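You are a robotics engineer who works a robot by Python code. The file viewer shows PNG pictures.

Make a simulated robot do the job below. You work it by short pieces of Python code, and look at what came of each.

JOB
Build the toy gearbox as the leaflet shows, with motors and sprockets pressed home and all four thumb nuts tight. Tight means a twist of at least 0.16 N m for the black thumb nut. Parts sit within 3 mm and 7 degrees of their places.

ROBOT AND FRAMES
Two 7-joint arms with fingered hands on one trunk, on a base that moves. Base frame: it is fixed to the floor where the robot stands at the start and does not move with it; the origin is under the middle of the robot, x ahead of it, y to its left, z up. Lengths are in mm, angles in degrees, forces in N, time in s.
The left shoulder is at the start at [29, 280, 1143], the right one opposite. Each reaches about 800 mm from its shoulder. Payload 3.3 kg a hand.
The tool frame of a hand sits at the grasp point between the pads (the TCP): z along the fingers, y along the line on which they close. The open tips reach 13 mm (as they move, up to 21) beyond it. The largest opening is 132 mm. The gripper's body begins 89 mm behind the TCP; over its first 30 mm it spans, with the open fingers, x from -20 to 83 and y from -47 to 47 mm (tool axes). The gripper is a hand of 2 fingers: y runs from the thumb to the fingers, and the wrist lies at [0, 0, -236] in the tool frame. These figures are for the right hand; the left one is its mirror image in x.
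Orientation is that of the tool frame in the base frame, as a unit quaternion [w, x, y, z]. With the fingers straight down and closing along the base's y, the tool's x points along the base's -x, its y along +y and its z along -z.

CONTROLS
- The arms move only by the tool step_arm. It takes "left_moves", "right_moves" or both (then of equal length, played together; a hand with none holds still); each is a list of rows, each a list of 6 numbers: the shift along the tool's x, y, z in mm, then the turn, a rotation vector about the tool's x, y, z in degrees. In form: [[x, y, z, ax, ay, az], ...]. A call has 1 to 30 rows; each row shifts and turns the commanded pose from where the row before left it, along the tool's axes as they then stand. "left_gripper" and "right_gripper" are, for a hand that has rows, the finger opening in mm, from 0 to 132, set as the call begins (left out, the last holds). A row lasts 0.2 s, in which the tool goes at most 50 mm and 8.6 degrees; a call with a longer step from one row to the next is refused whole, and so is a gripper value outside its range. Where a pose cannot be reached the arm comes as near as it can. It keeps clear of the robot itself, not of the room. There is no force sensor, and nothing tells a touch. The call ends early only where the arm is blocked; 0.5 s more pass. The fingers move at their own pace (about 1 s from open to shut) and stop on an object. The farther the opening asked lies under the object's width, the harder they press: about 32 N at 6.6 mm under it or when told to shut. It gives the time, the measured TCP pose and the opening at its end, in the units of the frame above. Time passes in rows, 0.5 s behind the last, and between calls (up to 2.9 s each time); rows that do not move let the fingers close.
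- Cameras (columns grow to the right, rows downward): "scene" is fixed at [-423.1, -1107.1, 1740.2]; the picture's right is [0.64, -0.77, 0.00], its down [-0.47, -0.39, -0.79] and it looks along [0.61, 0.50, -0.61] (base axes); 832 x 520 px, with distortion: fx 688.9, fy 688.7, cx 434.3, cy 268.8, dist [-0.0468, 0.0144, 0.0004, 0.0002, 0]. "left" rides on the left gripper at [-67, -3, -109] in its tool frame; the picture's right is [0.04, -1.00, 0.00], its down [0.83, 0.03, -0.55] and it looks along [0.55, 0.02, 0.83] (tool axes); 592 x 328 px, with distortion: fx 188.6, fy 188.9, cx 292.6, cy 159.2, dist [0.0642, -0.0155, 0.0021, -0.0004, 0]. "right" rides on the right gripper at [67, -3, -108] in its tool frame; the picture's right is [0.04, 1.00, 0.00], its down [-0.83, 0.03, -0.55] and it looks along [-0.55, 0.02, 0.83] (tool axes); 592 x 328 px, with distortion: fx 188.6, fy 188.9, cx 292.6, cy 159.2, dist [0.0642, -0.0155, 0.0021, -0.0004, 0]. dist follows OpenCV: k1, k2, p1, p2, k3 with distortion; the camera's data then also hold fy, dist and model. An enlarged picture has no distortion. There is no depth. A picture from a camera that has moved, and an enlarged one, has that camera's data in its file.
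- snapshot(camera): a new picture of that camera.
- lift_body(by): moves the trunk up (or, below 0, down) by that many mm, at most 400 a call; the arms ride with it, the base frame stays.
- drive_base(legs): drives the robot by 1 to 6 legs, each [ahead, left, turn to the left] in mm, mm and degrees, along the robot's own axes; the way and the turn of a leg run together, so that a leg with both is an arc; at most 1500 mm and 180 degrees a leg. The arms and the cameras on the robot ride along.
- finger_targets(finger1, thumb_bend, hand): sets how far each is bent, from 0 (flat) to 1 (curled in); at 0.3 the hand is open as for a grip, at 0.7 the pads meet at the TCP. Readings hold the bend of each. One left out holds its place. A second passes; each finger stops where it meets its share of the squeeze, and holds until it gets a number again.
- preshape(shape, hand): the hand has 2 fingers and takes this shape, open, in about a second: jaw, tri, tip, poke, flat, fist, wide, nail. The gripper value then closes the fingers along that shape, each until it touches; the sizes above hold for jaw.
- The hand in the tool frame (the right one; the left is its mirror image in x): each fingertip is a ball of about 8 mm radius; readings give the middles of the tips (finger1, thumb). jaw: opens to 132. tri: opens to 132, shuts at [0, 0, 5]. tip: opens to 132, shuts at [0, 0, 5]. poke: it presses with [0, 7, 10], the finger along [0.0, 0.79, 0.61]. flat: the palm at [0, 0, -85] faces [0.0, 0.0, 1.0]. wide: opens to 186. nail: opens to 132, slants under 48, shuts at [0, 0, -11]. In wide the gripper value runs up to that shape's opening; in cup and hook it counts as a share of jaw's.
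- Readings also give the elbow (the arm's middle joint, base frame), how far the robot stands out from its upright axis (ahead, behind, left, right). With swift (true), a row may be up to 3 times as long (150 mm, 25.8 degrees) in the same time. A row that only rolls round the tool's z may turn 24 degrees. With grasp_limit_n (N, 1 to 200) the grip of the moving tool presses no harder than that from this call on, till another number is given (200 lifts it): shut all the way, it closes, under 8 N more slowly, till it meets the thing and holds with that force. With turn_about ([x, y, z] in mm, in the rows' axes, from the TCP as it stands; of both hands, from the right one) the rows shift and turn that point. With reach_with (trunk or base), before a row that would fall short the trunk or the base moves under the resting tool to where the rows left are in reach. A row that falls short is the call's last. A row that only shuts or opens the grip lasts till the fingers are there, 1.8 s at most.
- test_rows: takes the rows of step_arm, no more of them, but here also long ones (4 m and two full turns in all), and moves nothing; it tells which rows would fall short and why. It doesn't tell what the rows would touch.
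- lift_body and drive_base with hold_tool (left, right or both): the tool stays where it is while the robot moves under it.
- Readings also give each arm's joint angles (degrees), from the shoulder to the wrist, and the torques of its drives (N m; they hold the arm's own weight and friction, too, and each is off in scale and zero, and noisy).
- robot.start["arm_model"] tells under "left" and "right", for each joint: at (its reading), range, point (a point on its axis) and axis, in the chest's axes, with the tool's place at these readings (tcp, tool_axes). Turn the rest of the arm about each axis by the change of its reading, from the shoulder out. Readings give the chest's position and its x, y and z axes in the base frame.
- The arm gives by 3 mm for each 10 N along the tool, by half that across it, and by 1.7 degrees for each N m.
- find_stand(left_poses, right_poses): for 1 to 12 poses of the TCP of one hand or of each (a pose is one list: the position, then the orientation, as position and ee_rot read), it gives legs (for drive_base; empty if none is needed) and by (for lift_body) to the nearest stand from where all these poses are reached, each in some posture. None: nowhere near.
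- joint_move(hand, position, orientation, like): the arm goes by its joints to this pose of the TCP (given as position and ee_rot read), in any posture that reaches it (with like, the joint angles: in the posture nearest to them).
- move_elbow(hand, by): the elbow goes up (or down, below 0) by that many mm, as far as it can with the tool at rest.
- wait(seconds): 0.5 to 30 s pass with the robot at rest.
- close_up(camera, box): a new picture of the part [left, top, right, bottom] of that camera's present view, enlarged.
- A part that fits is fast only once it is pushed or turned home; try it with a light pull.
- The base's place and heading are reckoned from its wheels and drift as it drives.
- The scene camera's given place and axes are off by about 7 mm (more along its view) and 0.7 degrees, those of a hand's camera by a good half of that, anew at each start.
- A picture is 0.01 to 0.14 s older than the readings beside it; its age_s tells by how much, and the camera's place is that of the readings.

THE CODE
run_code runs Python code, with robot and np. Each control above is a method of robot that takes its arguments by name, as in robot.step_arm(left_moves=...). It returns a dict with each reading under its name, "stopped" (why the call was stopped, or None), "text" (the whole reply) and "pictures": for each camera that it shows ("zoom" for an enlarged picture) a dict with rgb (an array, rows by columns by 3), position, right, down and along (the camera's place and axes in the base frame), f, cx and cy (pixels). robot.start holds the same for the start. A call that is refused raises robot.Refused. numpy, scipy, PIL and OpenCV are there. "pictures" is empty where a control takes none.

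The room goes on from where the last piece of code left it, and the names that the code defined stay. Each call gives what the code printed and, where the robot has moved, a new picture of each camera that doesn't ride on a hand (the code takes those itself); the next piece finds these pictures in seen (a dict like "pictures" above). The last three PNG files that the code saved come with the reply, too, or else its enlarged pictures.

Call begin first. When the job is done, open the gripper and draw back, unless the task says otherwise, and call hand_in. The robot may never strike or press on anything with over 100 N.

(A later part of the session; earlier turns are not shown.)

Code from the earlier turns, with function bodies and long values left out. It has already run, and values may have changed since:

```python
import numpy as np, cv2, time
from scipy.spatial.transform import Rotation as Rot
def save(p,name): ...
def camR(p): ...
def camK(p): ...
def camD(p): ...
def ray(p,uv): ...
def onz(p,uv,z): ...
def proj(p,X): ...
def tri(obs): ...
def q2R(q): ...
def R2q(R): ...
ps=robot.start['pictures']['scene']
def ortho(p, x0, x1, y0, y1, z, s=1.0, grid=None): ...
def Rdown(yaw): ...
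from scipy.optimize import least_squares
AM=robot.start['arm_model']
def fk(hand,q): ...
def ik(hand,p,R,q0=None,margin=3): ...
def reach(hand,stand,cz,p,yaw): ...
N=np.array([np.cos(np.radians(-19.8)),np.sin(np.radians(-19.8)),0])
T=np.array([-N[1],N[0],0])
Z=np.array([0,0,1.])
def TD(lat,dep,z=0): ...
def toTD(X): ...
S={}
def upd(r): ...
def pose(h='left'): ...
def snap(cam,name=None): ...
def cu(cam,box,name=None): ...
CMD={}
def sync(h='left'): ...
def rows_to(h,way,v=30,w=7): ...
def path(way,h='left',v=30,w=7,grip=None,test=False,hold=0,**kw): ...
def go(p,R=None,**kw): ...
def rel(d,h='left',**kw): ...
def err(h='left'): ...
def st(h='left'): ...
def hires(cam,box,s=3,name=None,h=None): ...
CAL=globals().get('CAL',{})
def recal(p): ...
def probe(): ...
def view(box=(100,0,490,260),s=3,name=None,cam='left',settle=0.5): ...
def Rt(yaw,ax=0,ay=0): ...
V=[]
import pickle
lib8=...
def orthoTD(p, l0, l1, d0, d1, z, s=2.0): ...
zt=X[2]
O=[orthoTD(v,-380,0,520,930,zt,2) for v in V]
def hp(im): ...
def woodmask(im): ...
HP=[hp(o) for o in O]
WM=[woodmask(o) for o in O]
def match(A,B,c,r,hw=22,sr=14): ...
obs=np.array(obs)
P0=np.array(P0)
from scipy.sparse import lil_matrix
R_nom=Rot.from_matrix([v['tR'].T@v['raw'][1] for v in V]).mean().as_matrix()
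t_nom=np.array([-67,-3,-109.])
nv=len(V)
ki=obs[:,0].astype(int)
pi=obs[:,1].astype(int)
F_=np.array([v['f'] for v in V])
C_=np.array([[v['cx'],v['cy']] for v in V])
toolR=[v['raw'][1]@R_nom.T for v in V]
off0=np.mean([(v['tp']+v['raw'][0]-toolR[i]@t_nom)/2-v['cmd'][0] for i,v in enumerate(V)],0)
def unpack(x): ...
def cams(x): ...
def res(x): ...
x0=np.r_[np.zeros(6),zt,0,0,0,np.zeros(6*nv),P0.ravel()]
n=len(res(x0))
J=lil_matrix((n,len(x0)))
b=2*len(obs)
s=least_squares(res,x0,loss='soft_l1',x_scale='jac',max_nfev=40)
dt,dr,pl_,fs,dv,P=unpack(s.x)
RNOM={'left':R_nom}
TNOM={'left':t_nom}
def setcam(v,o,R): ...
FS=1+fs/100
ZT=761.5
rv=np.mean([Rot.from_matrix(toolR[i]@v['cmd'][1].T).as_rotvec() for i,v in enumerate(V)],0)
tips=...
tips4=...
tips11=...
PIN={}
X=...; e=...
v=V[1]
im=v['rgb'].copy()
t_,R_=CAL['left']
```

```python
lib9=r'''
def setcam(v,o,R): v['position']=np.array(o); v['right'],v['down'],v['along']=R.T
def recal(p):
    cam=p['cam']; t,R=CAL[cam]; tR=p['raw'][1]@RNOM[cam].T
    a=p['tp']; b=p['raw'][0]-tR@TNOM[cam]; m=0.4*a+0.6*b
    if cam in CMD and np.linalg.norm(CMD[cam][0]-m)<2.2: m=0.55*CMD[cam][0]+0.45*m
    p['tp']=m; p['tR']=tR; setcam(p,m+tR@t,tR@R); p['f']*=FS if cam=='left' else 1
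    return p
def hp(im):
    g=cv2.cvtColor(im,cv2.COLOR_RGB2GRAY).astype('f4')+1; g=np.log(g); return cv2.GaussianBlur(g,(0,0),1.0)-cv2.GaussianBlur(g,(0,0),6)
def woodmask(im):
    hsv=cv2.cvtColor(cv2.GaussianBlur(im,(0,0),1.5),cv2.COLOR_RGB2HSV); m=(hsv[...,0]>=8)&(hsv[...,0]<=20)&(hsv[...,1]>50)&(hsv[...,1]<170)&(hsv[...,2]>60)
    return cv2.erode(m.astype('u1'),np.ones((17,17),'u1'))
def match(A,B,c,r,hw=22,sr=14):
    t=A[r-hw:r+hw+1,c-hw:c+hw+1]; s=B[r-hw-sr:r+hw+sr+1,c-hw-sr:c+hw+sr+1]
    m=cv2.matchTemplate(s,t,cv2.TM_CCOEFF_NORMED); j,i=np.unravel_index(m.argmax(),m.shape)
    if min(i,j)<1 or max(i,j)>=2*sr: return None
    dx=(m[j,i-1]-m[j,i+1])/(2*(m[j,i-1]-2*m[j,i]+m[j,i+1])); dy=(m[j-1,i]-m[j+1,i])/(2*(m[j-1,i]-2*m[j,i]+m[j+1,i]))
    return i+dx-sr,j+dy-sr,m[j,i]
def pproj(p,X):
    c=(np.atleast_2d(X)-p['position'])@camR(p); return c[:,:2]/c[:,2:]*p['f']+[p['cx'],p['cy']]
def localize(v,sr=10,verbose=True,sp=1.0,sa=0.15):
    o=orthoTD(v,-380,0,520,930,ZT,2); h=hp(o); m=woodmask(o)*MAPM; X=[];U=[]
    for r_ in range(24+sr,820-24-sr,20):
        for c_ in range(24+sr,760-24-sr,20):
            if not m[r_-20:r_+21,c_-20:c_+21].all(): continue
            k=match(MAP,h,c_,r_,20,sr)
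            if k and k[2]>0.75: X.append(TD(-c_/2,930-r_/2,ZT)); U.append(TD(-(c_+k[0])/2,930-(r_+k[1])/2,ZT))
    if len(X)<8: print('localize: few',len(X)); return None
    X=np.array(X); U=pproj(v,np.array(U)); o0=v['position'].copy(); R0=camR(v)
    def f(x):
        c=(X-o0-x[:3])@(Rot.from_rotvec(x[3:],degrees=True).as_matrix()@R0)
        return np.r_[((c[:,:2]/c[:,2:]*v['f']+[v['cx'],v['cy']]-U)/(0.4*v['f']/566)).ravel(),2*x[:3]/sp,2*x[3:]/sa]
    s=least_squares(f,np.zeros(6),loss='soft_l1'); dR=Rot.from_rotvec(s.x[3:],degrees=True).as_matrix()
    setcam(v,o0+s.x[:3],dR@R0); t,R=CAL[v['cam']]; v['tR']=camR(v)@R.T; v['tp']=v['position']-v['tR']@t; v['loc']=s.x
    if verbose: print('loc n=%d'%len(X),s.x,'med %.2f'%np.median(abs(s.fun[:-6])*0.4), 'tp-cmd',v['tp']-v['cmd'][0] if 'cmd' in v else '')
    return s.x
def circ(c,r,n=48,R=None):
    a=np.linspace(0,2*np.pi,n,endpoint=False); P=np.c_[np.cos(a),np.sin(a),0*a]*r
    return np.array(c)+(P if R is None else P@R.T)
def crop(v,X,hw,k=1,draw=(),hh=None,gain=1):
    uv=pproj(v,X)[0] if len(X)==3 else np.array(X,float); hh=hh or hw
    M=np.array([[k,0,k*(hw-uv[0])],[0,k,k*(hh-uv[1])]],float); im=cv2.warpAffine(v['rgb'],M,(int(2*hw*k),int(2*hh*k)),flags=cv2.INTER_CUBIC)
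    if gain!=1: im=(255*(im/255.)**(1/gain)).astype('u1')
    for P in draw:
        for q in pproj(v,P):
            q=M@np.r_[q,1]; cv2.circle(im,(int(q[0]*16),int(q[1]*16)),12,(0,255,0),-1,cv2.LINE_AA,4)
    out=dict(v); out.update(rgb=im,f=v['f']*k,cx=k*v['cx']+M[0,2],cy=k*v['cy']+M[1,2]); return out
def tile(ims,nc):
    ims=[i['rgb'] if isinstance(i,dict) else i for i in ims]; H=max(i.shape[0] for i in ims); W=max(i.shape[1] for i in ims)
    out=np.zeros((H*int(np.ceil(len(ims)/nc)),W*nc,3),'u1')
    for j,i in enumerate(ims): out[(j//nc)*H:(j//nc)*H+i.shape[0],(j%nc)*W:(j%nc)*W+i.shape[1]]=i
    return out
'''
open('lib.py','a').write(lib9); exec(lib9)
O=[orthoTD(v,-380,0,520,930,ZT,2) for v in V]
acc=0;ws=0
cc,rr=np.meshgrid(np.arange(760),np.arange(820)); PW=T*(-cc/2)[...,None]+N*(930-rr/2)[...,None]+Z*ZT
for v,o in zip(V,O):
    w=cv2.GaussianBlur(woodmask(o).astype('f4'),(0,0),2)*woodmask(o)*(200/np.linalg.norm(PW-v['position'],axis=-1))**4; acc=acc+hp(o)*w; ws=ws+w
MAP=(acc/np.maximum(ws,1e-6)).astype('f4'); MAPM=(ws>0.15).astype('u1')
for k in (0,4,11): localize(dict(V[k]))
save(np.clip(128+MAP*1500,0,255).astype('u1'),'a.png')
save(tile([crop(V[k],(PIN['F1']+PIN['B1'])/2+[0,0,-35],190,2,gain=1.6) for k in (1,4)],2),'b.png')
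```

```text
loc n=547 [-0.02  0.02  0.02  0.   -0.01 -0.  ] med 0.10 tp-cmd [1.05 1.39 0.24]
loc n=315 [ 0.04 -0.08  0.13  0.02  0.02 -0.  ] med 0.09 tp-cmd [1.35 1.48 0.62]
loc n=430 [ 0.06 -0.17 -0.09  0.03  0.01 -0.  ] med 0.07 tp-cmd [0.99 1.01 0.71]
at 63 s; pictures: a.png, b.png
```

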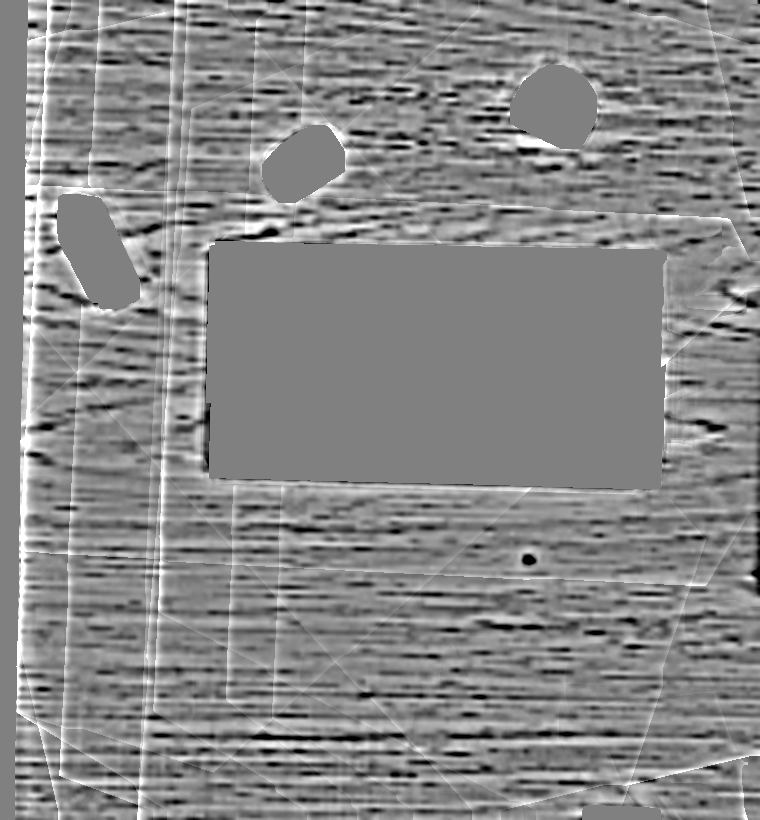

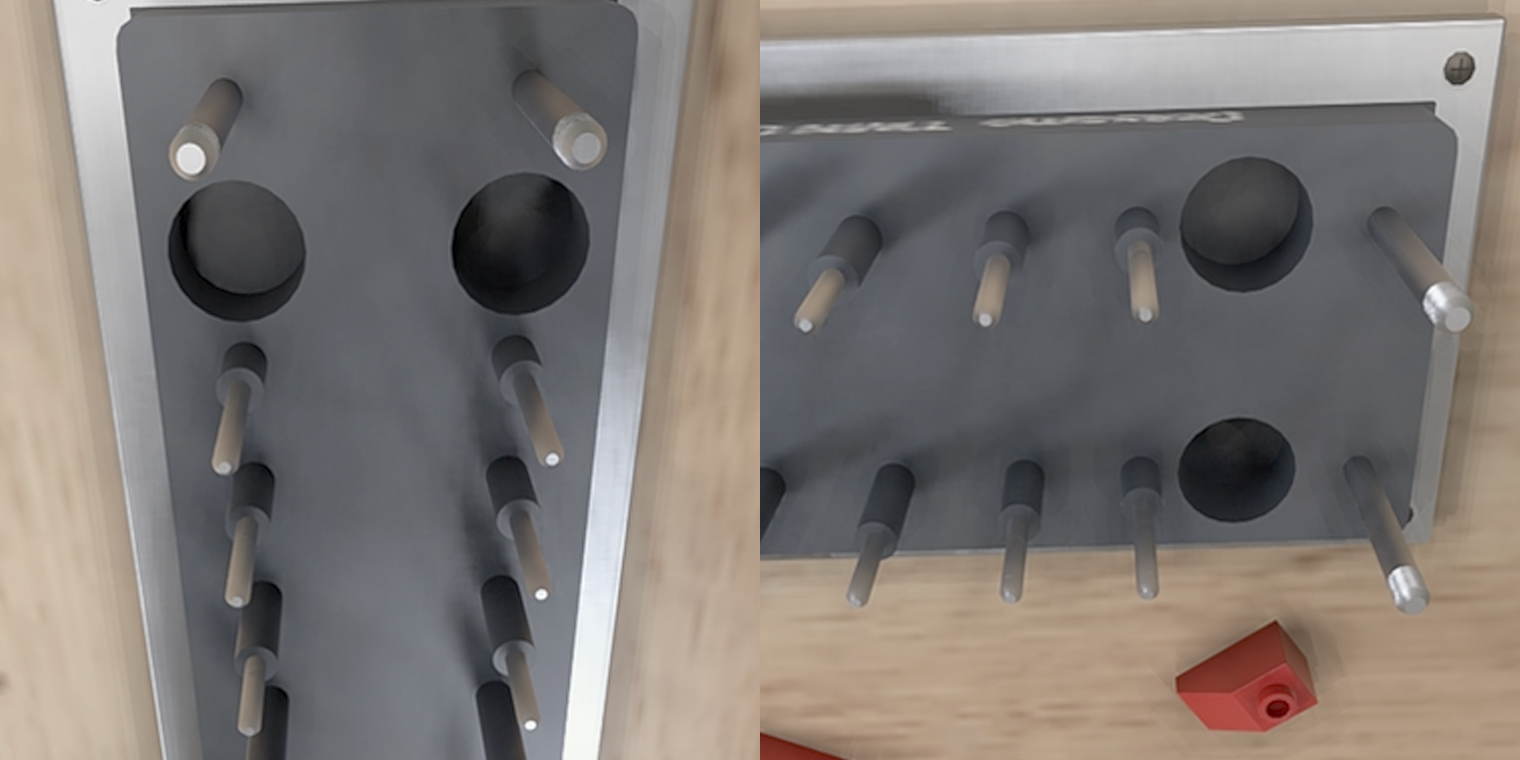

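```python
lib10=r'''
from scipy.ndimage import map_coordinates, gaussian_filter1d
def woodmask(im,er=9):
    hsv=cv2.cvtColor(cv2.GaussianBlur(im,(0,0),1.0),cv2.COLOR_RGB2HSV); m=(hsv[...,0]>=8)&(hsv[...,0]<=20)&(hsv[...,1]>50)&(hsv[...,1]<170)&(hsv[...,2]>50)
    m=cv2.morphologyEx(m.astype('u1'),cv2.MORPH_CLOSE,np.ones((3,3),'u1'))
    return cv2.erode(m,np.ones((er,er),'u1'))
def hp(im):
    m=woodmask(im).astype('f4'); g=np.log(cv2.cvtColor(im,cv2.COLOR_RGB2GRAY).astype('f4')+1)
    B=lambda a,s: cv2.GaussianBlur(a,(0,0),s)
    return ((B(g*m,1.)/(B(m,1.)+1e-6)-B(g*m,6)/(B(m,6)+1e-6))*m).astype('f4')
def edges(v,c,r,R=None,rng=1.5,n=48,sign=0,chan=None,arc=None,minc=2.0):
    # radial edge points (pixels) near a circle
    g=chan(v['rgb'].astype('f4')) if chan else 255*(v['rgb'].astype('f4').mean(-1)/255)**0.6
    P0=pproj(v,circ(c,r-rng,n,R)); P1=pproj(v,circ(c,r+rng,n,R)); out=[]; ts=np.linspace(0,1,41)
    for j,(a,b) in enumerate(zip(P0,P1)):
        if arc is not None and not arc(360*j/n): continue
        q=a+ts[:,None]*(b-a)
        if q.min()<1 or q[:,0].max()>g.shape[1]-2 or q[:,1].max()>g.shape[0]-2: continue
        L=np.linalg.norm(b-a); pr=gaussian_filter1d(map_coordinates(g,[q[:,1],q[:,0]],order=1),max(0.6,0.6*40/L),order=1)*40/L
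        pr=abs(pr) if sign==0 else pr*sign; k=pr[2:-2].argmax()+2
        if pr[k]<minc or k in(2,38): continue
        d=(pr[k-1]-pr[k+1])/(2*(pr[k-1]-2*pr[k]+pr[k+1])); out.append(a+(k+d)/40*(b-a))
    return np.array(out).reshape(-1,2)
def fitcirc(views,c,r,R=None,fixz=False,fixr=False,rngs=(1.5,0.8),**kw):
    c=np.array(c,float); Rm=np.eye(3) if R is None else R
    for rng in rngs:
        O=[];D=[];E=[]
        for v in views:
            e=edges(v,c,r,R,rng,**kw); E.append(e)
            if len(e): D.append(np.c_[(e-[v['cx'],v['cy']])/v['f'],np.ones(len(e))]@camR(v).T); O.append(np.tile(v['position'],(len(e),1)))
        O=(np.vstack(O)-c)@Rm; D=np.vstack(D)@Rm
        def f(x):
            P=O+D*((x[2]-O[:,2])/D[:,2])[:,None]; return np.r_[np.hypot(P[:,0]-x[0],P[:,1]-x[1])-r-x[3],x[2]*(100 if fixz else 1e-3),x[3]*(100 if fixr else 1e-3)]
        s=least_squares(f,np.zeros(4),loss='cauchy',f_scale=0.15); c=c+Rm@s.x[:3]; r=r+s.x[3]
    return c,r,np.median(abs(s.fun[:-2])),len(O)
'''
open('lib.py','a').write(lib10); exec(lib10)
acc=0;ws=0
for v,o in zip(V,O):
    m=woodmask(o,15); w=cv2.GaussianBlur(m.astype('f4'),(0,0),4)**4*m*(200/np.linalg.norm(PW-v['position'],axis=-1))**4; acc=acc+hp(o)*w; ws=ws+w
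MAP=(acc/np.maximum(ws,1e-6)).astype('f4'); MAPM=(ws>0.15).astype('u1')
c1=crop(V[1],(PIN['F1']+PIN['B1'])/2+[0,0,-35],190,2); c4=crop(V[4],(PIN['F1']+PIN['B1'])/2+[0,0,-35],190,2)
for k,a,b in (('MF',(237,250),(1246-760,224)),('MB',(521,243),(1237-760,470))):
    X,e=tri([(c1,a),(c4,b)]); c,r_,e2,n=fitcirc(V,X,12,sign=1); PIN[k]=c; print(k,toTD(X),toTD(c),r_,e2,n)
for k in tips:
    r0=1.6 if k[0]=='P' else 0.9
    c,r_,e2,n=fitcirc(V,PIN[k],r0,sign=-1,rngs=(0.7,0.5,0.4),n=16,minc=8); print(k,toTD(c),'%.2f %.2f'%(r_,e2),n); PIN[k+'f']=c
```

```text
MF [-154.87  724.23  788.8 ] [-155.07  724.28  790.22] 12.10085271222565 0.04585332594504976 650
MB [-156.02  774.32  789.13] [-156.27  774.04  790.21] 12.090936604846439 0.04404585823338041 651
PF0 [-130.17  724.89  841.5 ] 1.80 0.04 171
PB0 [-131.38  774.69  841.42] 1.79 0.04 153
F1 [-174.99  723.8   836.05] 0.92 0.04 202
F2 [-198.88  723.21  836.04] 0.93 0.04 205
F3 [-225.74  722.56  836.01] 0.93 0.03 202
F4 [-252.61  721.91  833.97] 0.92 0.02 187
B1 [-176.18  773.6   835.97] 0.91 0.03 155
B2 [-200.14  773.    835.88] 0.93 0.03 185
B3 [-227.03  772.33  835.89] 0.95 0.02 180
B4 [-253.89  771.68  833.8 ] 0.92 0.02 172
PF1 [-297.42  720.86  841.35] 1.80 0.02 65
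PB1 [-298.56  770.58  841.59] 1.78 0.01 159
at 63 s; pictures: none, as the robot has not moved
```

```python
for k in tips: PIN[k]=PIN.pop(k+'f')
pickle.dump((PIN,CAL,MAP,MAPM),open('cal.pk','wb'))
for k,uv in (('F1',(241,383)),('F2',(248,519)),('F3',(256,660)),('B1',(521,378)),('B2',(518,517)),('B3',(514,657))):
    o,d=ray(c1,uv); t=((PIN[k]-o)[:2]@d[:2])/(d[:2]@d[:2]); print(k,toTD(o+d*t))
print(fitcirc([V[1],V[4]],PIN['MF']-[0,0,20],12,sign=-1,rngs=(2,1))[:2])
W=[]
for td in [(60,620,930),(180,620,930),(280,620,930),(280,800,930),(180,800,930),(60,800,930)]:
    t=go(TD(*td),Rdown(70),test=True)
    if not t.startswith('every'): print(td,t); continue
    go(TD(*td),Rdown(70)); W.append(view()); st(); print(toTD(S['left_elbow']))
save(W[1],'a.png'); save(W[-2],'b.png')
```

```text
F1 [-174.98  723.78  800.45]
F2 [-198.86  723.12  806.67]
F3 [-225.73  722.52  813.66]
B1 [-176.22  773.49  801.37]
B2 [-200.17  772.89  808.29]
B3 [-227.05  772.25  814.51]
(array([ 628.92, -391.28,  772.97]), np.float64(11.983906288675708))
(60, 620, 930) left hand would fall short: row 2 (row 2: joint 3, 5 at its end (1 is at the shoulder); short by 125.0 mm and 0.0 degrees; the last pose is in reach with the trunk moved by 50.0 mm; with reach_with the robot looks for a place from which the rows are in reach)
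left fingertips at the last pose, as now bent (base frame): [[533.0, -128.0, 925.0], [673.0, -179.0, 925.0]]
(180, 620, 930) left hand would fall short: row 1, 2 (row 1: joint 3, 5 at its end (1 is at the shoulder); short by 62.0 mm and 0.0 degrees; another posture of the arm reaches the last pose; with reach_with the robot looks for a place from which the rows are in reach)
left fingertips at the last pose, as now bent (base frame): [[574.0, -15.0, 925.0], [714.0, -66.0, 925.0]]
(280, 620, 930) left hand would fall short: row 1, 2, 3 (row 1: joint 3, 5 at its end (1 is at the shoulder); short by 35.0 mm and 0.0 degrees; another posture of the arm reaches the last pose; with reach_with the robot looks for a place from which the rows are in reach)
left fingertips at the last pose, as now bent (base frame): [[608.0, 79.0, 925.0], [748.0, 28.0, 925.0]]
(280, 800, 930) left hand would fall short: row 1, 2, 3 (row 1: joint 3, 5 at its end (1 is at the shoulder); short by 24.0 mm and 0.0 degrees; another posture of the arm reaches the last pose; with reach_with the robot looks for a place from which the rows are in reach)
left fingertips at the last pose, as now bent (base frame): [[777.0, 18.0, 925.0], [917.0, -32.0, 926.0]]
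(180, 800, 930) left hand would fall short: row 1, 2 (row 1: joint 3, 5 at its end (1 is at the shoulder); short by 45.0 mm and 0.0 degrees; another posture of the arm reaches the last pose; with reach_with the robot looks for a place from which the rows are in reach)
left fingertips at the last pose, as now bent (base frame): [[743.0, -76.0, 925.0], [883.0, -127.0, 926.0]]
(60, 800, 930) left hand would fall short: row 2 (row 2: joint 3, 5 at its end (1 is at the shoulder); short by 90.0 mm and 0.0 degrees; another posture of the arm reaches the last pose; with reach_with the robot looks for a place from which the rows are in reach)
left fingertips at the last pose, as now bent (base frame): [[703.0, -189.0, 926.0], [843.0, -240.0, 926.0]]
Traceback (most recent call last):
  File "code26", line 12, in <module>
    save(W[1],'a.png'); save(W[-2],'b.png')
         ~^^^
IndexError: list index out of range
at 63 s; pictures: scene
```

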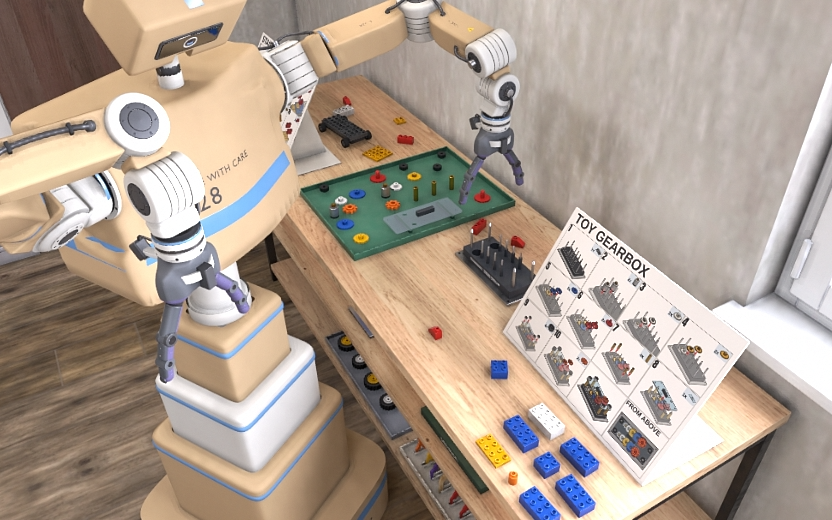

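```python
lib11=r'''
def _rot(a,t):
    K=np.array([[0,-a[2],a[1]],[a[2],0,-a[0]],[-a[1],a[0],0]]); return np.eye(3)+np.sin(t)*K+(1-np.cos(t))*K@K
_AM={h:(np.array(AM[h]['axis'])/np.linalg.norm(AM[h]['axis'],axis=1)[:,None],np.array(AM[h]['point']),np.array(AM[h]['at']),np.array(AM[h]['tcp']),np.array(AM[h]['tool_axes']).T,np.array(AM[h]['range'])) for h in AM}
def fkj(h,q):
    A,Pt,at,tcp,TA,rg=_AM[h]; R=np.eye(3); t=np.zeros(3); pts=[];ax=[]
    for i in range(7):
        pts.append(R@Pt[i]+t); ax.append(R@A[i]); Ri=_rot(A[i],np.radians(q[i]-at[i])); t=R@(Pt[i]-Ri@Pt[i])+t; R=R@Ri
    p=R@tcp+t; pts=np.array(pts); ax=np.array(ax)
    return p,R@TA,pts,np.vstack([np.cross(ax,p-pts).T,ax.T])
def ik2(h,p,R,q,it=40):
    rg=_AM[h][5]; q=np.array(q,float)
    for i in range(it):
        pp,RR,pts,J=fkj(h,q); e=np.r_[p-pp,200*Rot.from_matrix(R@RR.T).as_rotvec()]
        if np.linalg.norm(e)<0.05: break
        J=J*np.array([1,1,1,200,200,200])[:,None]; dq=np.degrees(J.T@np.linalg.solve(J@J.T+25*np.eye(6),e)); dq*=min(1,25/abs(dq).max()); q=np.clip(q+dq,rg[:,0]-20,rg[:,1]+20)
    return q,np.linalg.norm(e),pts
def chest(dz=0,dTD=(0,0)): return np.array(S['chest position'])+TD(*dTD,dz),np.array(S['chest axes']).T
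def sols(h,p,R,dz=0,dTD=(0,0),n=40):
    o,Rc=chest(dz,dTD); rg=_AM[h][5]; out=[]; rs=np.random.RandomState(0)
    for i in range(n):
        q,e,pts=ik2(h,Rc.T@(p-o),Rc.T@R,rs.uniform(rg[:,0]*.8,rg[:,1]*.8),25)
        if e<0.5: out.append((np.minimum(q-rg[:,0],rg[:,1]-q)[:6].min(),q,toTD(o+Rc@pts[3])))
    return sorted(out,key=lambda x:-x[0])
'''
open('lib.py','a').write(lib11); exec(lib11)
for dz in (0,100):
  for nm,td in [('gbR',(-298,771,860)),('gbL',(-130,725,800)),('cover',(83,703,780)),('motN',(194,509,790)),('motNup',(194,509,880)),('yelN',(69,522,780)),('nutF',(325,903,775)),('nutN',(331,535,775)),('redF',(72,878,780))]:
    so=sols('left',TD(*td),Rdown(70),dz)
    up=[x for x in so if x[1][5]>-30]; dn=[x for x in so if x[1][5]<=-30]
    print(dz,nm,*[f'| {l[0][0]:.0f} {l[0][1].round().astype(int)} {l[0][2].round()}' if l else '| none' for l in (up,dn)])
```

```text
0 gbR | 6 [  89   15 -141   22  -62   46  -11] [-152.  604. 1190.] | 22 [  64    8    1   28   59  -93 -187] [-149.  578. 1117.]
0 gbL | 25 [  91   60 -121   91  -59    0    0] [  40.  699. 1209.] | 1 [  17    7   30   96   -7 -114 -145] [ -3. 502. 954.]
0 cover | 34 [  62   97 -104  110  -48  -10  -22] [ 222.  654. 1222.] | 0 [  -6    8   51  111   25 -115  166] [108. 451. 937.]
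0 motN | none | 7 [103  78 131 137  47 -34 -52] [ 174.  679. 1213.]
0 motNup | -7 [  25  130 -124  151    4  -25  -54] [ 255.  572. 1372.] | -13 [ -61    2   41  154   77 -128  145] [ 292.  310. 1069.]
0 yelN | none | 2 [ -35  -17   32  142   25 -105  180] [154. 274. 980.]
0 nutF | none | none
0 nutN | 33 [ -32   91 -107  108   51  -11  -44] [ 227.  650. 1208.] | 2 [  -1    1  123  111    3 -113  114] [ 99. 420. 933.]
0 redF | 28 [  71   72 -110   45  -56   21  -50] [ 109.  693. 1175.] | 24 [ 33  36  42  44  58 -91 129] [  39.  637. 1042.]
100 gbR | -19 [  73   13 -166   12  -18   59   28] [-134.  591. 1207.] | 20 [  56   12    9   22    4  -78 -139] [-119.  587. 1181.]
100 gbL | 35 [  69   52 -111   73  -49   -2   -8] [  15.  684. 1237.] | 24 [ 20   7  17  70  57 -91 164] [ -18.  508. 1060.]
100 cover | 52 [ 18  81 -75  92 -32 -10 -27] [ 182.  667. 1256.] | 22 [  2   0  70  92 -22 -93 192] [  63.  438. 1032.]
100 motN | none | 27 [  10   81 -119  117   24  -34  -40] [ 208.  652. 1250.]
100 motNup | none | 9 [117  82 122 135  40 -34 -50] [ 191.  671. 1317.]
100 yelN | none | 25 [-41  54 -11 119 -46 -49 -33] [ 264.  561. 1175.]
100 nutF | none | none
100 nutN | 38 [131 104 109  90  31  -9 -42] [ 261.  611. 1253.] | 23 [ -1   3 113  88  48 -92  78] [ 103.  431. 1034.]
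100 redF | 10 [  45   50 -132   12  -13   50  -15] [  60.  654. 1164.] | 9 [ 35  42  52  11  12 -62 166] [  60.  654. 1164.]
at 63 s; pictures: none, as the robot has not moved
```

```python
upd(robot.lift_body(by=90)); CMD['left']=(CMD['left'][0]+[0,0,90],CMD['left'][1]); st()
go(TD(-130,745,920),Rdown(70)); st(); print(toTD(S['left_elbow']))
upd(robot.move_elbow(hand='left',by=-70)); st(); print(toTD(S['left_elbow']))
for td in [(60,620,900),(180,620,900),(280,620,900),(280,800,900),(180,800,900),(60,800,900)]:
    print(td,go(TD(*td),Rdown(70),test=True).split('\n')[0][:200])
```

```text
left p [ 643.4 -410.3 1050.5] TD [-168.1   744.35 1050.5 ] yaw 70.0 err [-0.85  0.8  -0.13  0.05  0.    0.14] w 131.9 q [113.6, 56.4, -116.3, 87.3, -83.7, 12.8, -1.8] chz 1310.6 t 64.9
left p [ 656.7 -373.7  921.5] TD [-129.16  744.46  921.5 ] yaw 70.0 err [-0.22  0.97  1.5   0.    0.    0.05] w 131.9 q [96.0, 61.7, -120.8, 89.0, -64.0, 3.1, -3.1] chz 1312.9 t 66.4
[  49.55  693.52 1314.1 ]
left p [ 657.  -374.   921.4] TD [-129.34  744.85  921.4 ] yaw 70.0 err [ 0.08  0.67  1.4  -0.16  0.03  0.05] w 131.9 q [69.1, 63.5, -78.1, 84.4, -81.6, -8.6, -11.2] chz 1310.8 t 67.6
[  63.04  690.25 1260.5 ]
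(60, 620, 900) every row is in reach
(180, 620, 900) every row is in reach
(280, 620, 900) every row is in reach
(280, 800, 900) every row is in reach
(180, 800, 900) every row is in reach
(60, 800, 900) every row is in reach
at 68 s; pictures: scene
```

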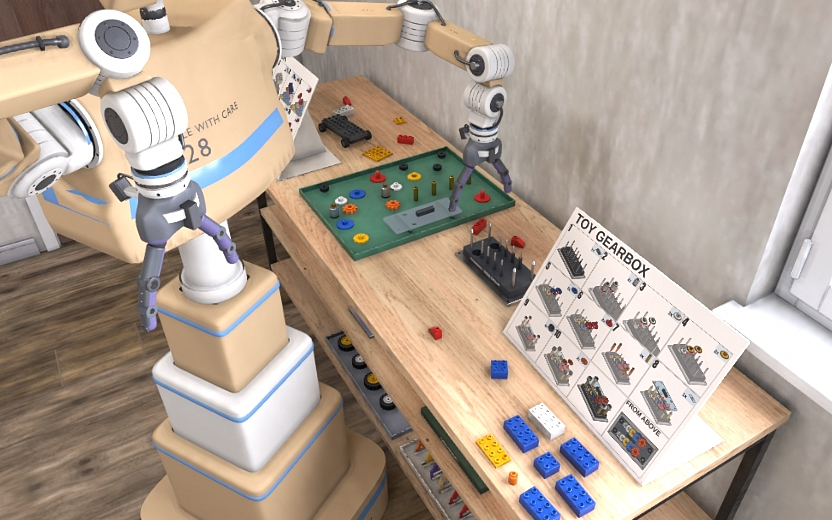

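```python
W=[]
for td in [(60,800,900),(170,800,900),(280,800,900),(265,630,900),(170,600,900),(70,620,900)]:
    t=go(TD(*td),Rdown(70),test=True)
    if not t.startswith('every'): print(td,t); continue
    go(TD(*td),Rdown(70)); W.append(view()); st(); print(toTD(S['left_elbow']))
save(W[2],'a.png'); save(W[3],'b.png')
```

```text
left p [ 774.6 -214.   901.7] TD [ 61.04 801.3  901.7 ] yaw 70.0 err [ 1.57  0.54  1.7  -0.16  0.03  0.05] w 131.9 q [57.4, 89.3, -84.2, 84.2, -62.7, 2.3, -35.0] chz 1314.2 t 70.0
[ 185.88  666.86 1301.9 ]
left p [ 810.  -109.7  901.8] TD [171.16 799.27 901.8 ] yaw 70.0 err [-0.29  1.34  1.8  -0.16  0.03  0.05] w 131.9 q [52.7, 101.3, -93.6, 82.8, -50.0, 11.6, -45.0] chz 1310.2 t 71.7
[ 231.1   641.01 1327.3 ]
left p [845.7  -5.8 901.6] TD [281.01 797.67 901.6 ] yaw 70.0 err [-1.85  1.74  1.6  -0.16  0.03  0.05] w 131.9 q [48.3, 105.3, -108.5, 71.1, -33.6, 26.3, -52.4] chz 1310.2 t 73.4
[ 246.13  626.68 1339.6 ]
left p [681.6  35.6 899.9] TD [264.38 629.25 899.9 ] yaw 70.0 err [-0.92 -0.33 -0.1  -0.16  0.03  0.05] w 131.9 q [54.4, 125.6, -123.5, 114.3, -24.3, -2.0, -50.2] chz 1313.2 t 75.6
[ 305.28  554.79 1388.9 ]
left p [621.6 -42.3 899.2] TD [170.76 599.18 899.2 ] yaw 70.0 err [-0.51  0.99 -0.8  -0.16  0.03  0.05] w 131.9 q [53.2, 118.2, -115.5, 131.0, -30.9, -18.9, -32.9] chz 1313.2 t 77.5
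[ 285.89  583.02 1372.6 ]
left p [ 606.6 -144.2  899.5] TD [ 69.8  619.58 899.5 ] yaw 70.0 err [-0.46 -0.04 -0.5  -0.16  0.03  0.05] w 131.9 q [55.4, 101.0, -98.0, 132.2, -51.9, -21.7, -7.4] chz 1313.5 t 79.1
[ 232.05  641.31 1329.  ]
at 79 s; pictures: scene, a.png, b.png
```

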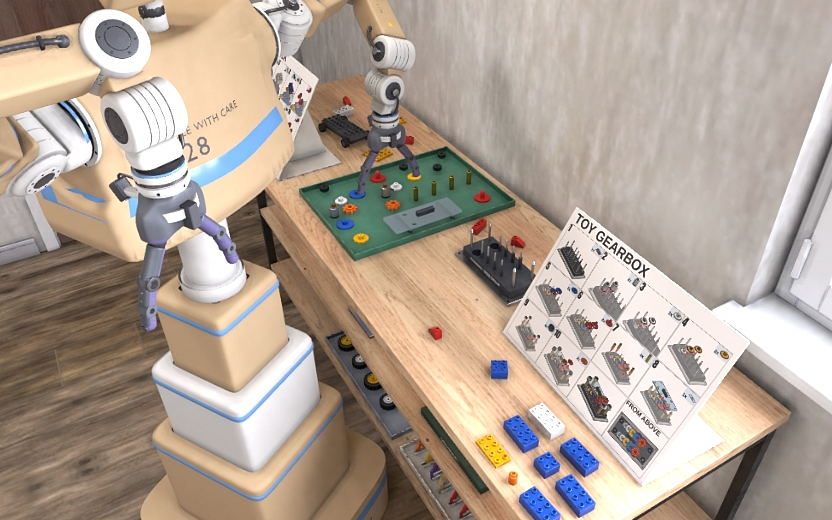

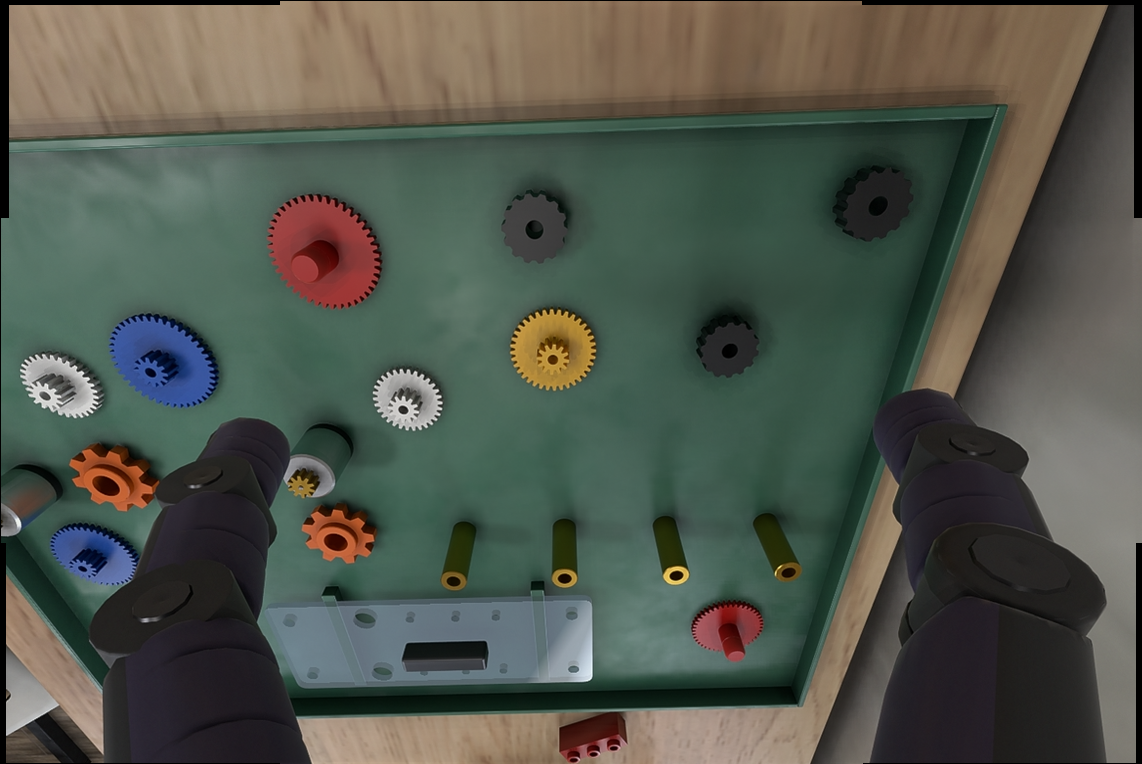

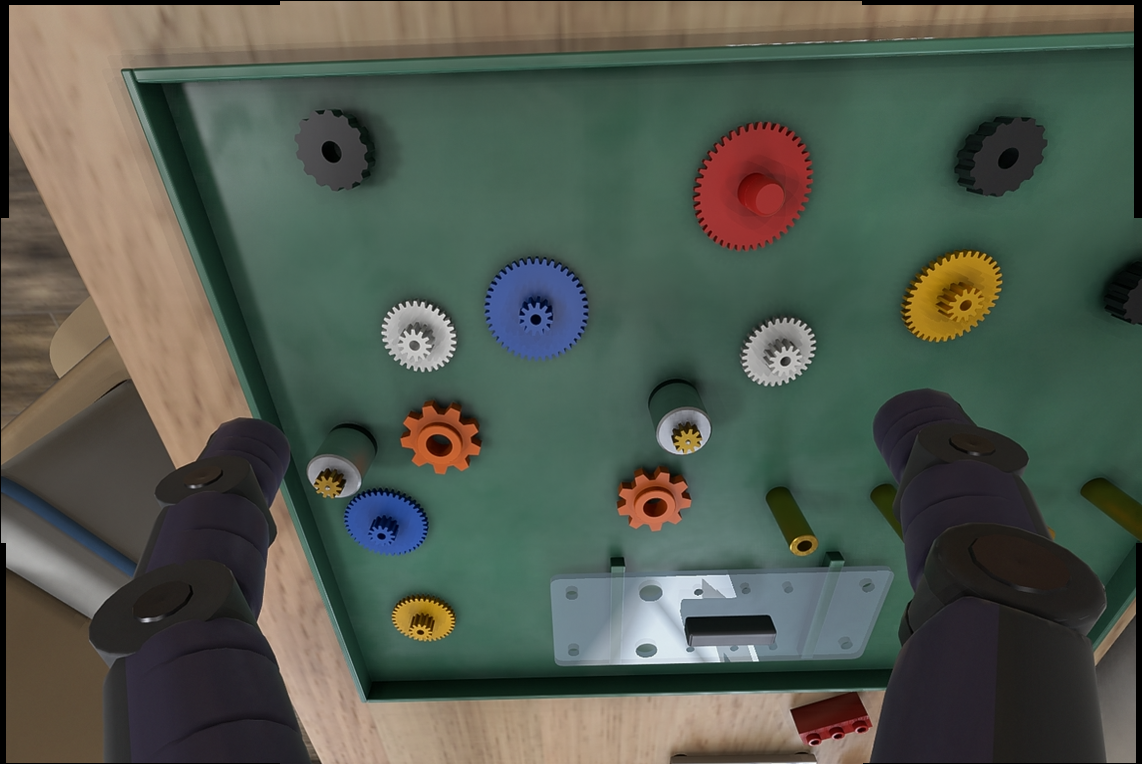

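```python
a,b=W[2],W[3]
pr_={'red1':((305,268),(766,198)),'nut3':((535,229),(1008,158)),'yel1':((552,359),(965,305)),'wh1':((403,409),(785,361)),'blue1':((150,372),(536,319)),'wh2':((46,396),(414,345)),'spr1':((104,484),(438,445)),'spr2':((335,541),(655,507)),'mot1':((303,484),(687,440)),'blue2':((86,566),(382,536)),'sl1':((454,581),(804,545))}
PART={}
for k,(u1,u2) in pr_.items():
    X,e=tri([(a,u1),(b,u2)]); PART[k]=X; print(k,toTD(X),e)
for k,v,uv,ref in [('nut4',b,(331,152),'nut3'),('nut1',a,(878,206),'nut3'),('nut2',a,(730,351),'nut3'),('mot2',b,(329,484),'mot1'),('yel2',b,(421,632),'yel1'),('red2',a,(735,654),'red1'),('sl2',a,(565,578),'sl1'),('sl3',a,(676,575),'sl1'),('sl4',a,(788,572),'sl1')]:
    PART[k]=onz(v,uv,PART[ref][2]); print(k,toTD(PART[k]))
print('tray rim',[toTD(onz(b,uv,775)) for uv in [(128,72),(364,700)]],[toTD(onz(a,uv,775)) for uv in [(1003,107),(802,704)]])
save(tile([crop(W[4],PART[k]-[0,0,8],50,4,gain=1.3) for k in ('mot2','mot1','wh2','blue2','spr1','spr2')],3),'a.png')
save(W[5],'b.png')
```

```text
red1 [294.75 699.56 787.95] [0.01 0.01]
nut3 [302.35 785.95 778.61] [0.21 0.21]
yel1 [249.63 789.3  778.06] [0.2 0.2]
wh1 [228.7  720.57 777.89] [0.22 0.22]
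blue1 [252.41 615.58 778.66] [0.12 0.12]
wh2 [243.1  563.5  777.51] [0.11 0.11]
spr1 [194.35 565.25 777.62] [0.4 0.4]
spr2 [152.05 668.37 777.42] [0.22 0.22]
mot1 [205.23 676.29 800.52] [0.33 0.33]
blue2 [139.16 525.82 775.69] [0.58 0.58]
sl1 [146.03 734.96 803.72] [0.12 0.12]
nut4 [315.2  548.65 778.61]
nut1 [304.56 913.24 778.61]
nut2 [250.04 865.11 778.61]
mot2 [190.06 520.45 800.52]
yel2 [ 65.18 533.1  778.06]
red2 [ 61.4  887.73 787.95]
sl2 [145.07 789.96 803.72]
sl3 [144.28 844.71 803.72]
sl4 [143.47 899.68 803.72]
tray rim [array([341.06, 486.79, 775.  ]), array([ -3.7 , 481.14, 775.  ])] [array([333.73, 950.04, 775.  ]), array([-11.3 , 945.46, 775.  ])]
at 79 s; pictures: a.png, b.png
```

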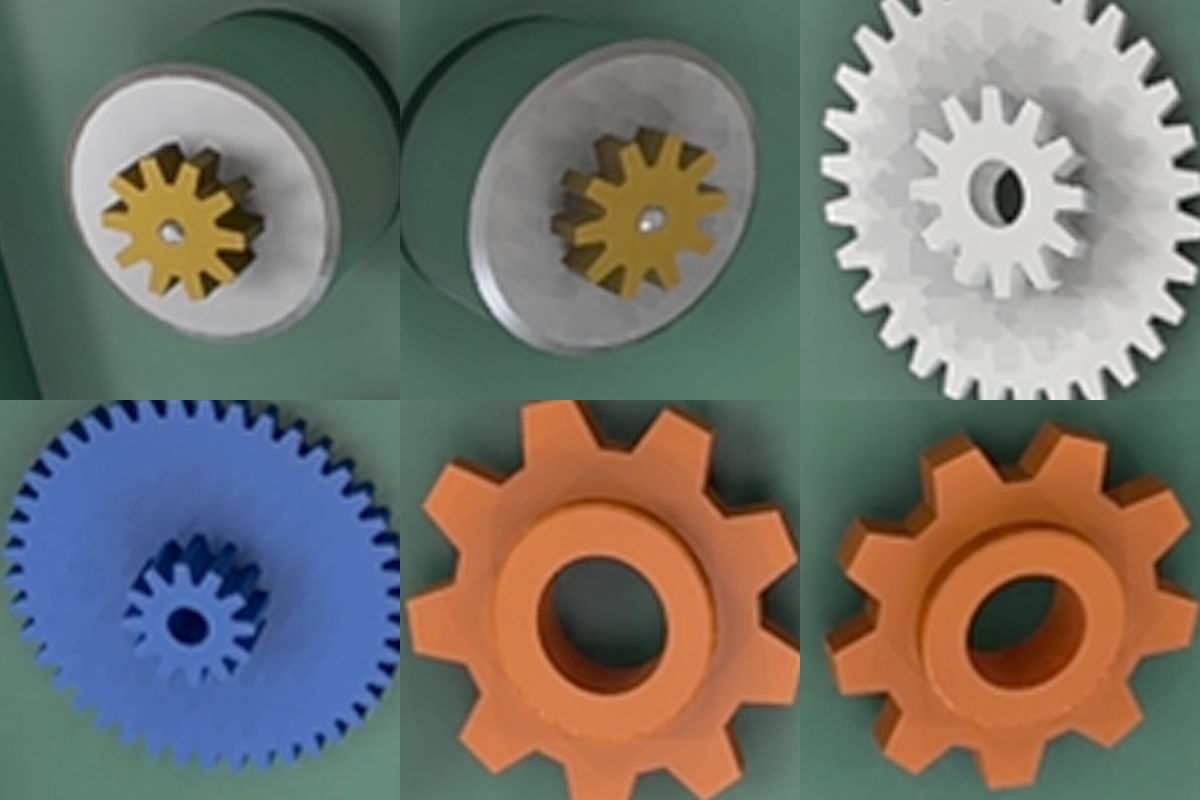

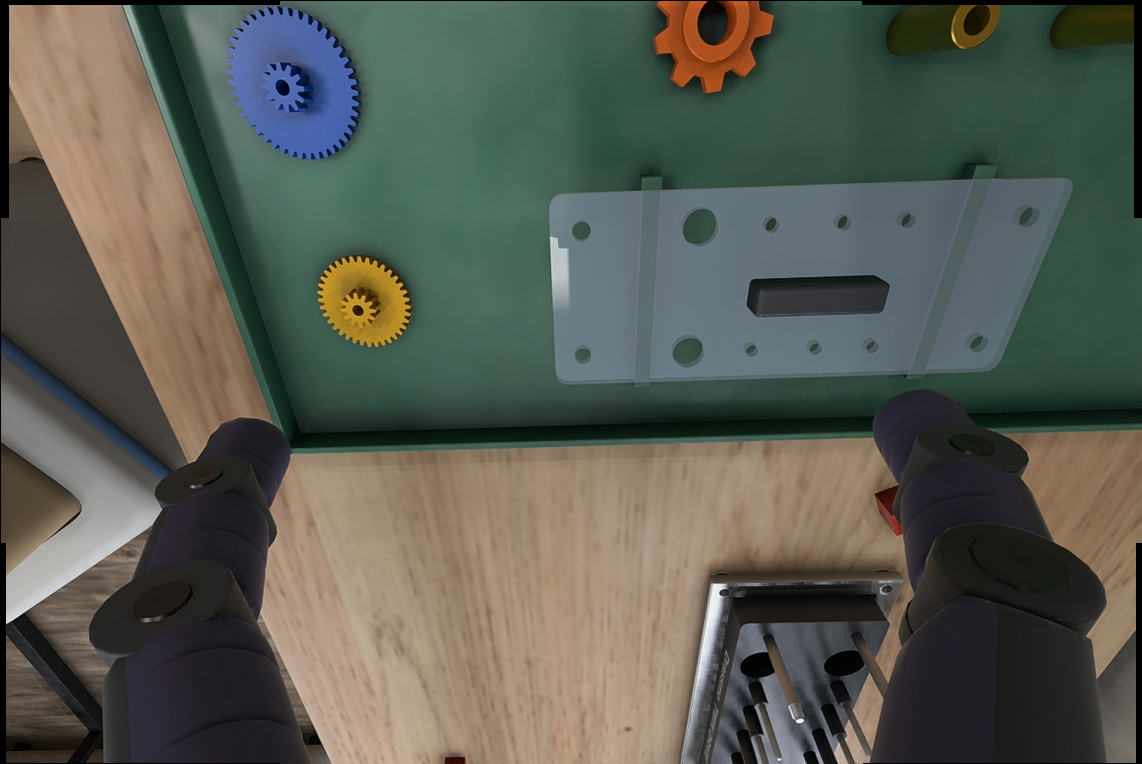

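```python
def near(X,n=3,L=None):
    L=L or W; ok=[v for v in L if 40<pproj(v,X)[0,0]<1100 and 30<pproj(v,X)[0,1]<(700 if 300<pproj(v,X)[0,0]<860 else 390)]
    return sorted(ok,key=lambda v:np.linalg.norm(v['position']-X))[:n]
ims=[]
for k,dz,r0,sg in [('wh1',0,2.3,1),('wh2',0,2.3,1),('yel1',0,2.3,1),('blue1',0,2.3,1),('nut3',0,3.2,1),('nut2',0,3.2,1),('sl1',0,3.2,1),('sl1',0,5.5,-1),('sl2',0,5.5,-1),('spr1',0,5.5,1),('spr2',0,9.5,-1),('red1',0,5,-1),('mot1',-7,11,-1),('mot1',-36,12,1),('sl1',-39,5.5,0)]:
    X=PART[k]+[0,0,dz]; vs=near(X)
    try:
        c,r_,e,n=fitcirc(vs,X,r0,sign=sg,rngs=(1.5,1,0.6)); print(k,dz,len(vs),toTD(c),'r %.2f e %.2f'%(r_,e),n)
        ims.append(crop(vs[0],c,50,3,[circ(c,r_,16)],gain=1.4))
    except Exception as ex: print(k,ex)
save(tile(ims,5),'a.png')
```

```text
wh1 0 3 [228.44 721.65 777.46] r 2.18 e 0.15 144
wh2 0 2 [243.54 563.92 778.59] r 2.17 e 0.10 95
yel1 0 3 [249.55 789.5  778.04] r 2.18 e 0.08 135
blue1 0 2 [252.17 615.29 778.29] r 2.11 e 0.04 96
nut3 0 2 [302.41 785.6  779.12] r 3.30 e 0.12 96
nut2 0 1 [338.23 803.26 986.47] r 0.27 e 0.00 48
sl1 0 3 [146.64 735.03 804.73] r 3.30 e 0.15 128
sl1 0 3 [146.45 735.53 803.49] r 5.98 e 0.14 107
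sl2 0 3 [145.77 789.86 804.26] r 6.21 e 0.17 132
spr1 0 2 [193.71 565.62 777.48] r 6.08 e 0.11 96
spr2 0 3 [151.01 669.01 776.29] r 10.40 e 0.10 113
red1 0 2 [294.88 700.1  789.76] r 4.78 e 0.10 96
mot1 -7 3 [205.35 676.32 792.68] r 11.08 e 0.10 117
mot1 -36 3 [205.18 677.03 765.17] r 11.69 e 0.17 90
sl1 -39 3 [146.49 735.29 766.41] r 6.77 e 0.14 100
at 79 s; pictures: a.png
```

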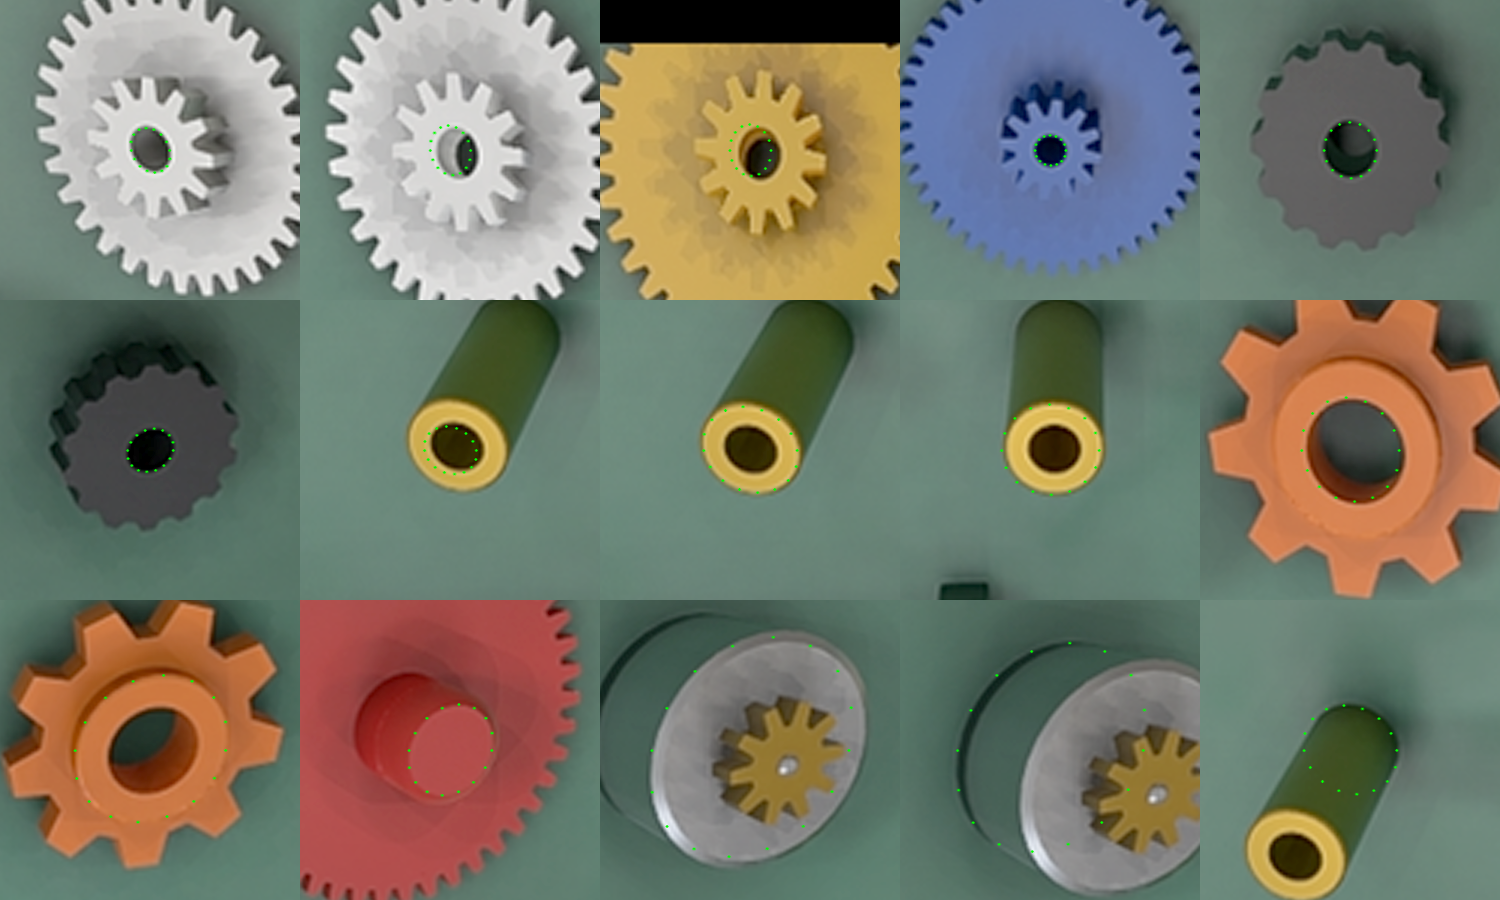

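```python
sync('right'); p,R=CMD['right']; st('right')
d=ps['position']-p; d/=np.linalg.norm(d)
xa=-d; ya=np.cross([0,0,-1],xa); ya/=np.linalg.norm(ya); R1=np.array([xa,ya,np.cross(xa,ya)]).T
R1=Rdown(np.degrees(np.arctan2(d[1],d[0])))@Rot.from_rotvec([0,0,0]).as_matrix()
print(go(p+[0,0,-40],R1,h='right',test=True))
go(p+[0,0,-40],R1,h='right')
ims=[]
def look():
    p,R=pose('right'); uv=proj(ps,p+[0,0,35])[0]; z=cu('scene',[uv[0]-90,uv[1]-56,uv[0]+90,uv[1]+56]); ims.append(z['rgb'][:,166:666]); print(S['right_shape'],S['right_grip_width'],S['right_fingertips'],S['right_bend'])
for w in (44,24,12): rel([0,0,0],h='right',grip=w); look()
upd(robot.preshape(shape='nail',hand='right'))
for w in (44,24,12): rel([0,0,0],h='right',grip=w); look()
save(tile(ims,3),'a.png')
```

```text
right p [ -95.5 -453.  1190.6] TD [-458.57   63.59 1190.6 ] yaw -79.4 err [0. 0. 0. 0. 0. 0.] w 132.0 q [139.1, 42.2, -108.1, 124.6, -83.5, 38.1, 78.8] chz 1313.5 t 79.1
every row is in reach
right fingertips at the last pose, as now bent (base frame): [[-31.0, -484.0, 1147.0], [-163.0, -418.0, 1147.0]]
jaw 44.0 [[0.0, 28.3, 4.7], [0.5, -29.8, 3.5]] [0.57, 0.56]
jaw 22.2 [[-0.5, 17.7, 4.3], [0.1, -18.1, 5.0]] [0.64, 0.63]
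jaw 10.7 [[-0.8, 13.0, 4.2], [0.1, -14.2, 4.7]] [0.67, 0.67]
nail 41.3 [[-0.2, 29.4, -10.6], [-0.2, -31.0, -11.2]] [0.61, 0.43]
nail 23.1 [[0.1, 18.0, -11.7], [0.0, -19.6, -12.1]] [0.7, 0.53]
nail 9.3 [[0.3, 12.3, -10.7], [-0.2, -13.9, -11.2]] [0.72, 0.57]
at 92 s; pictures: scene, a.png
```

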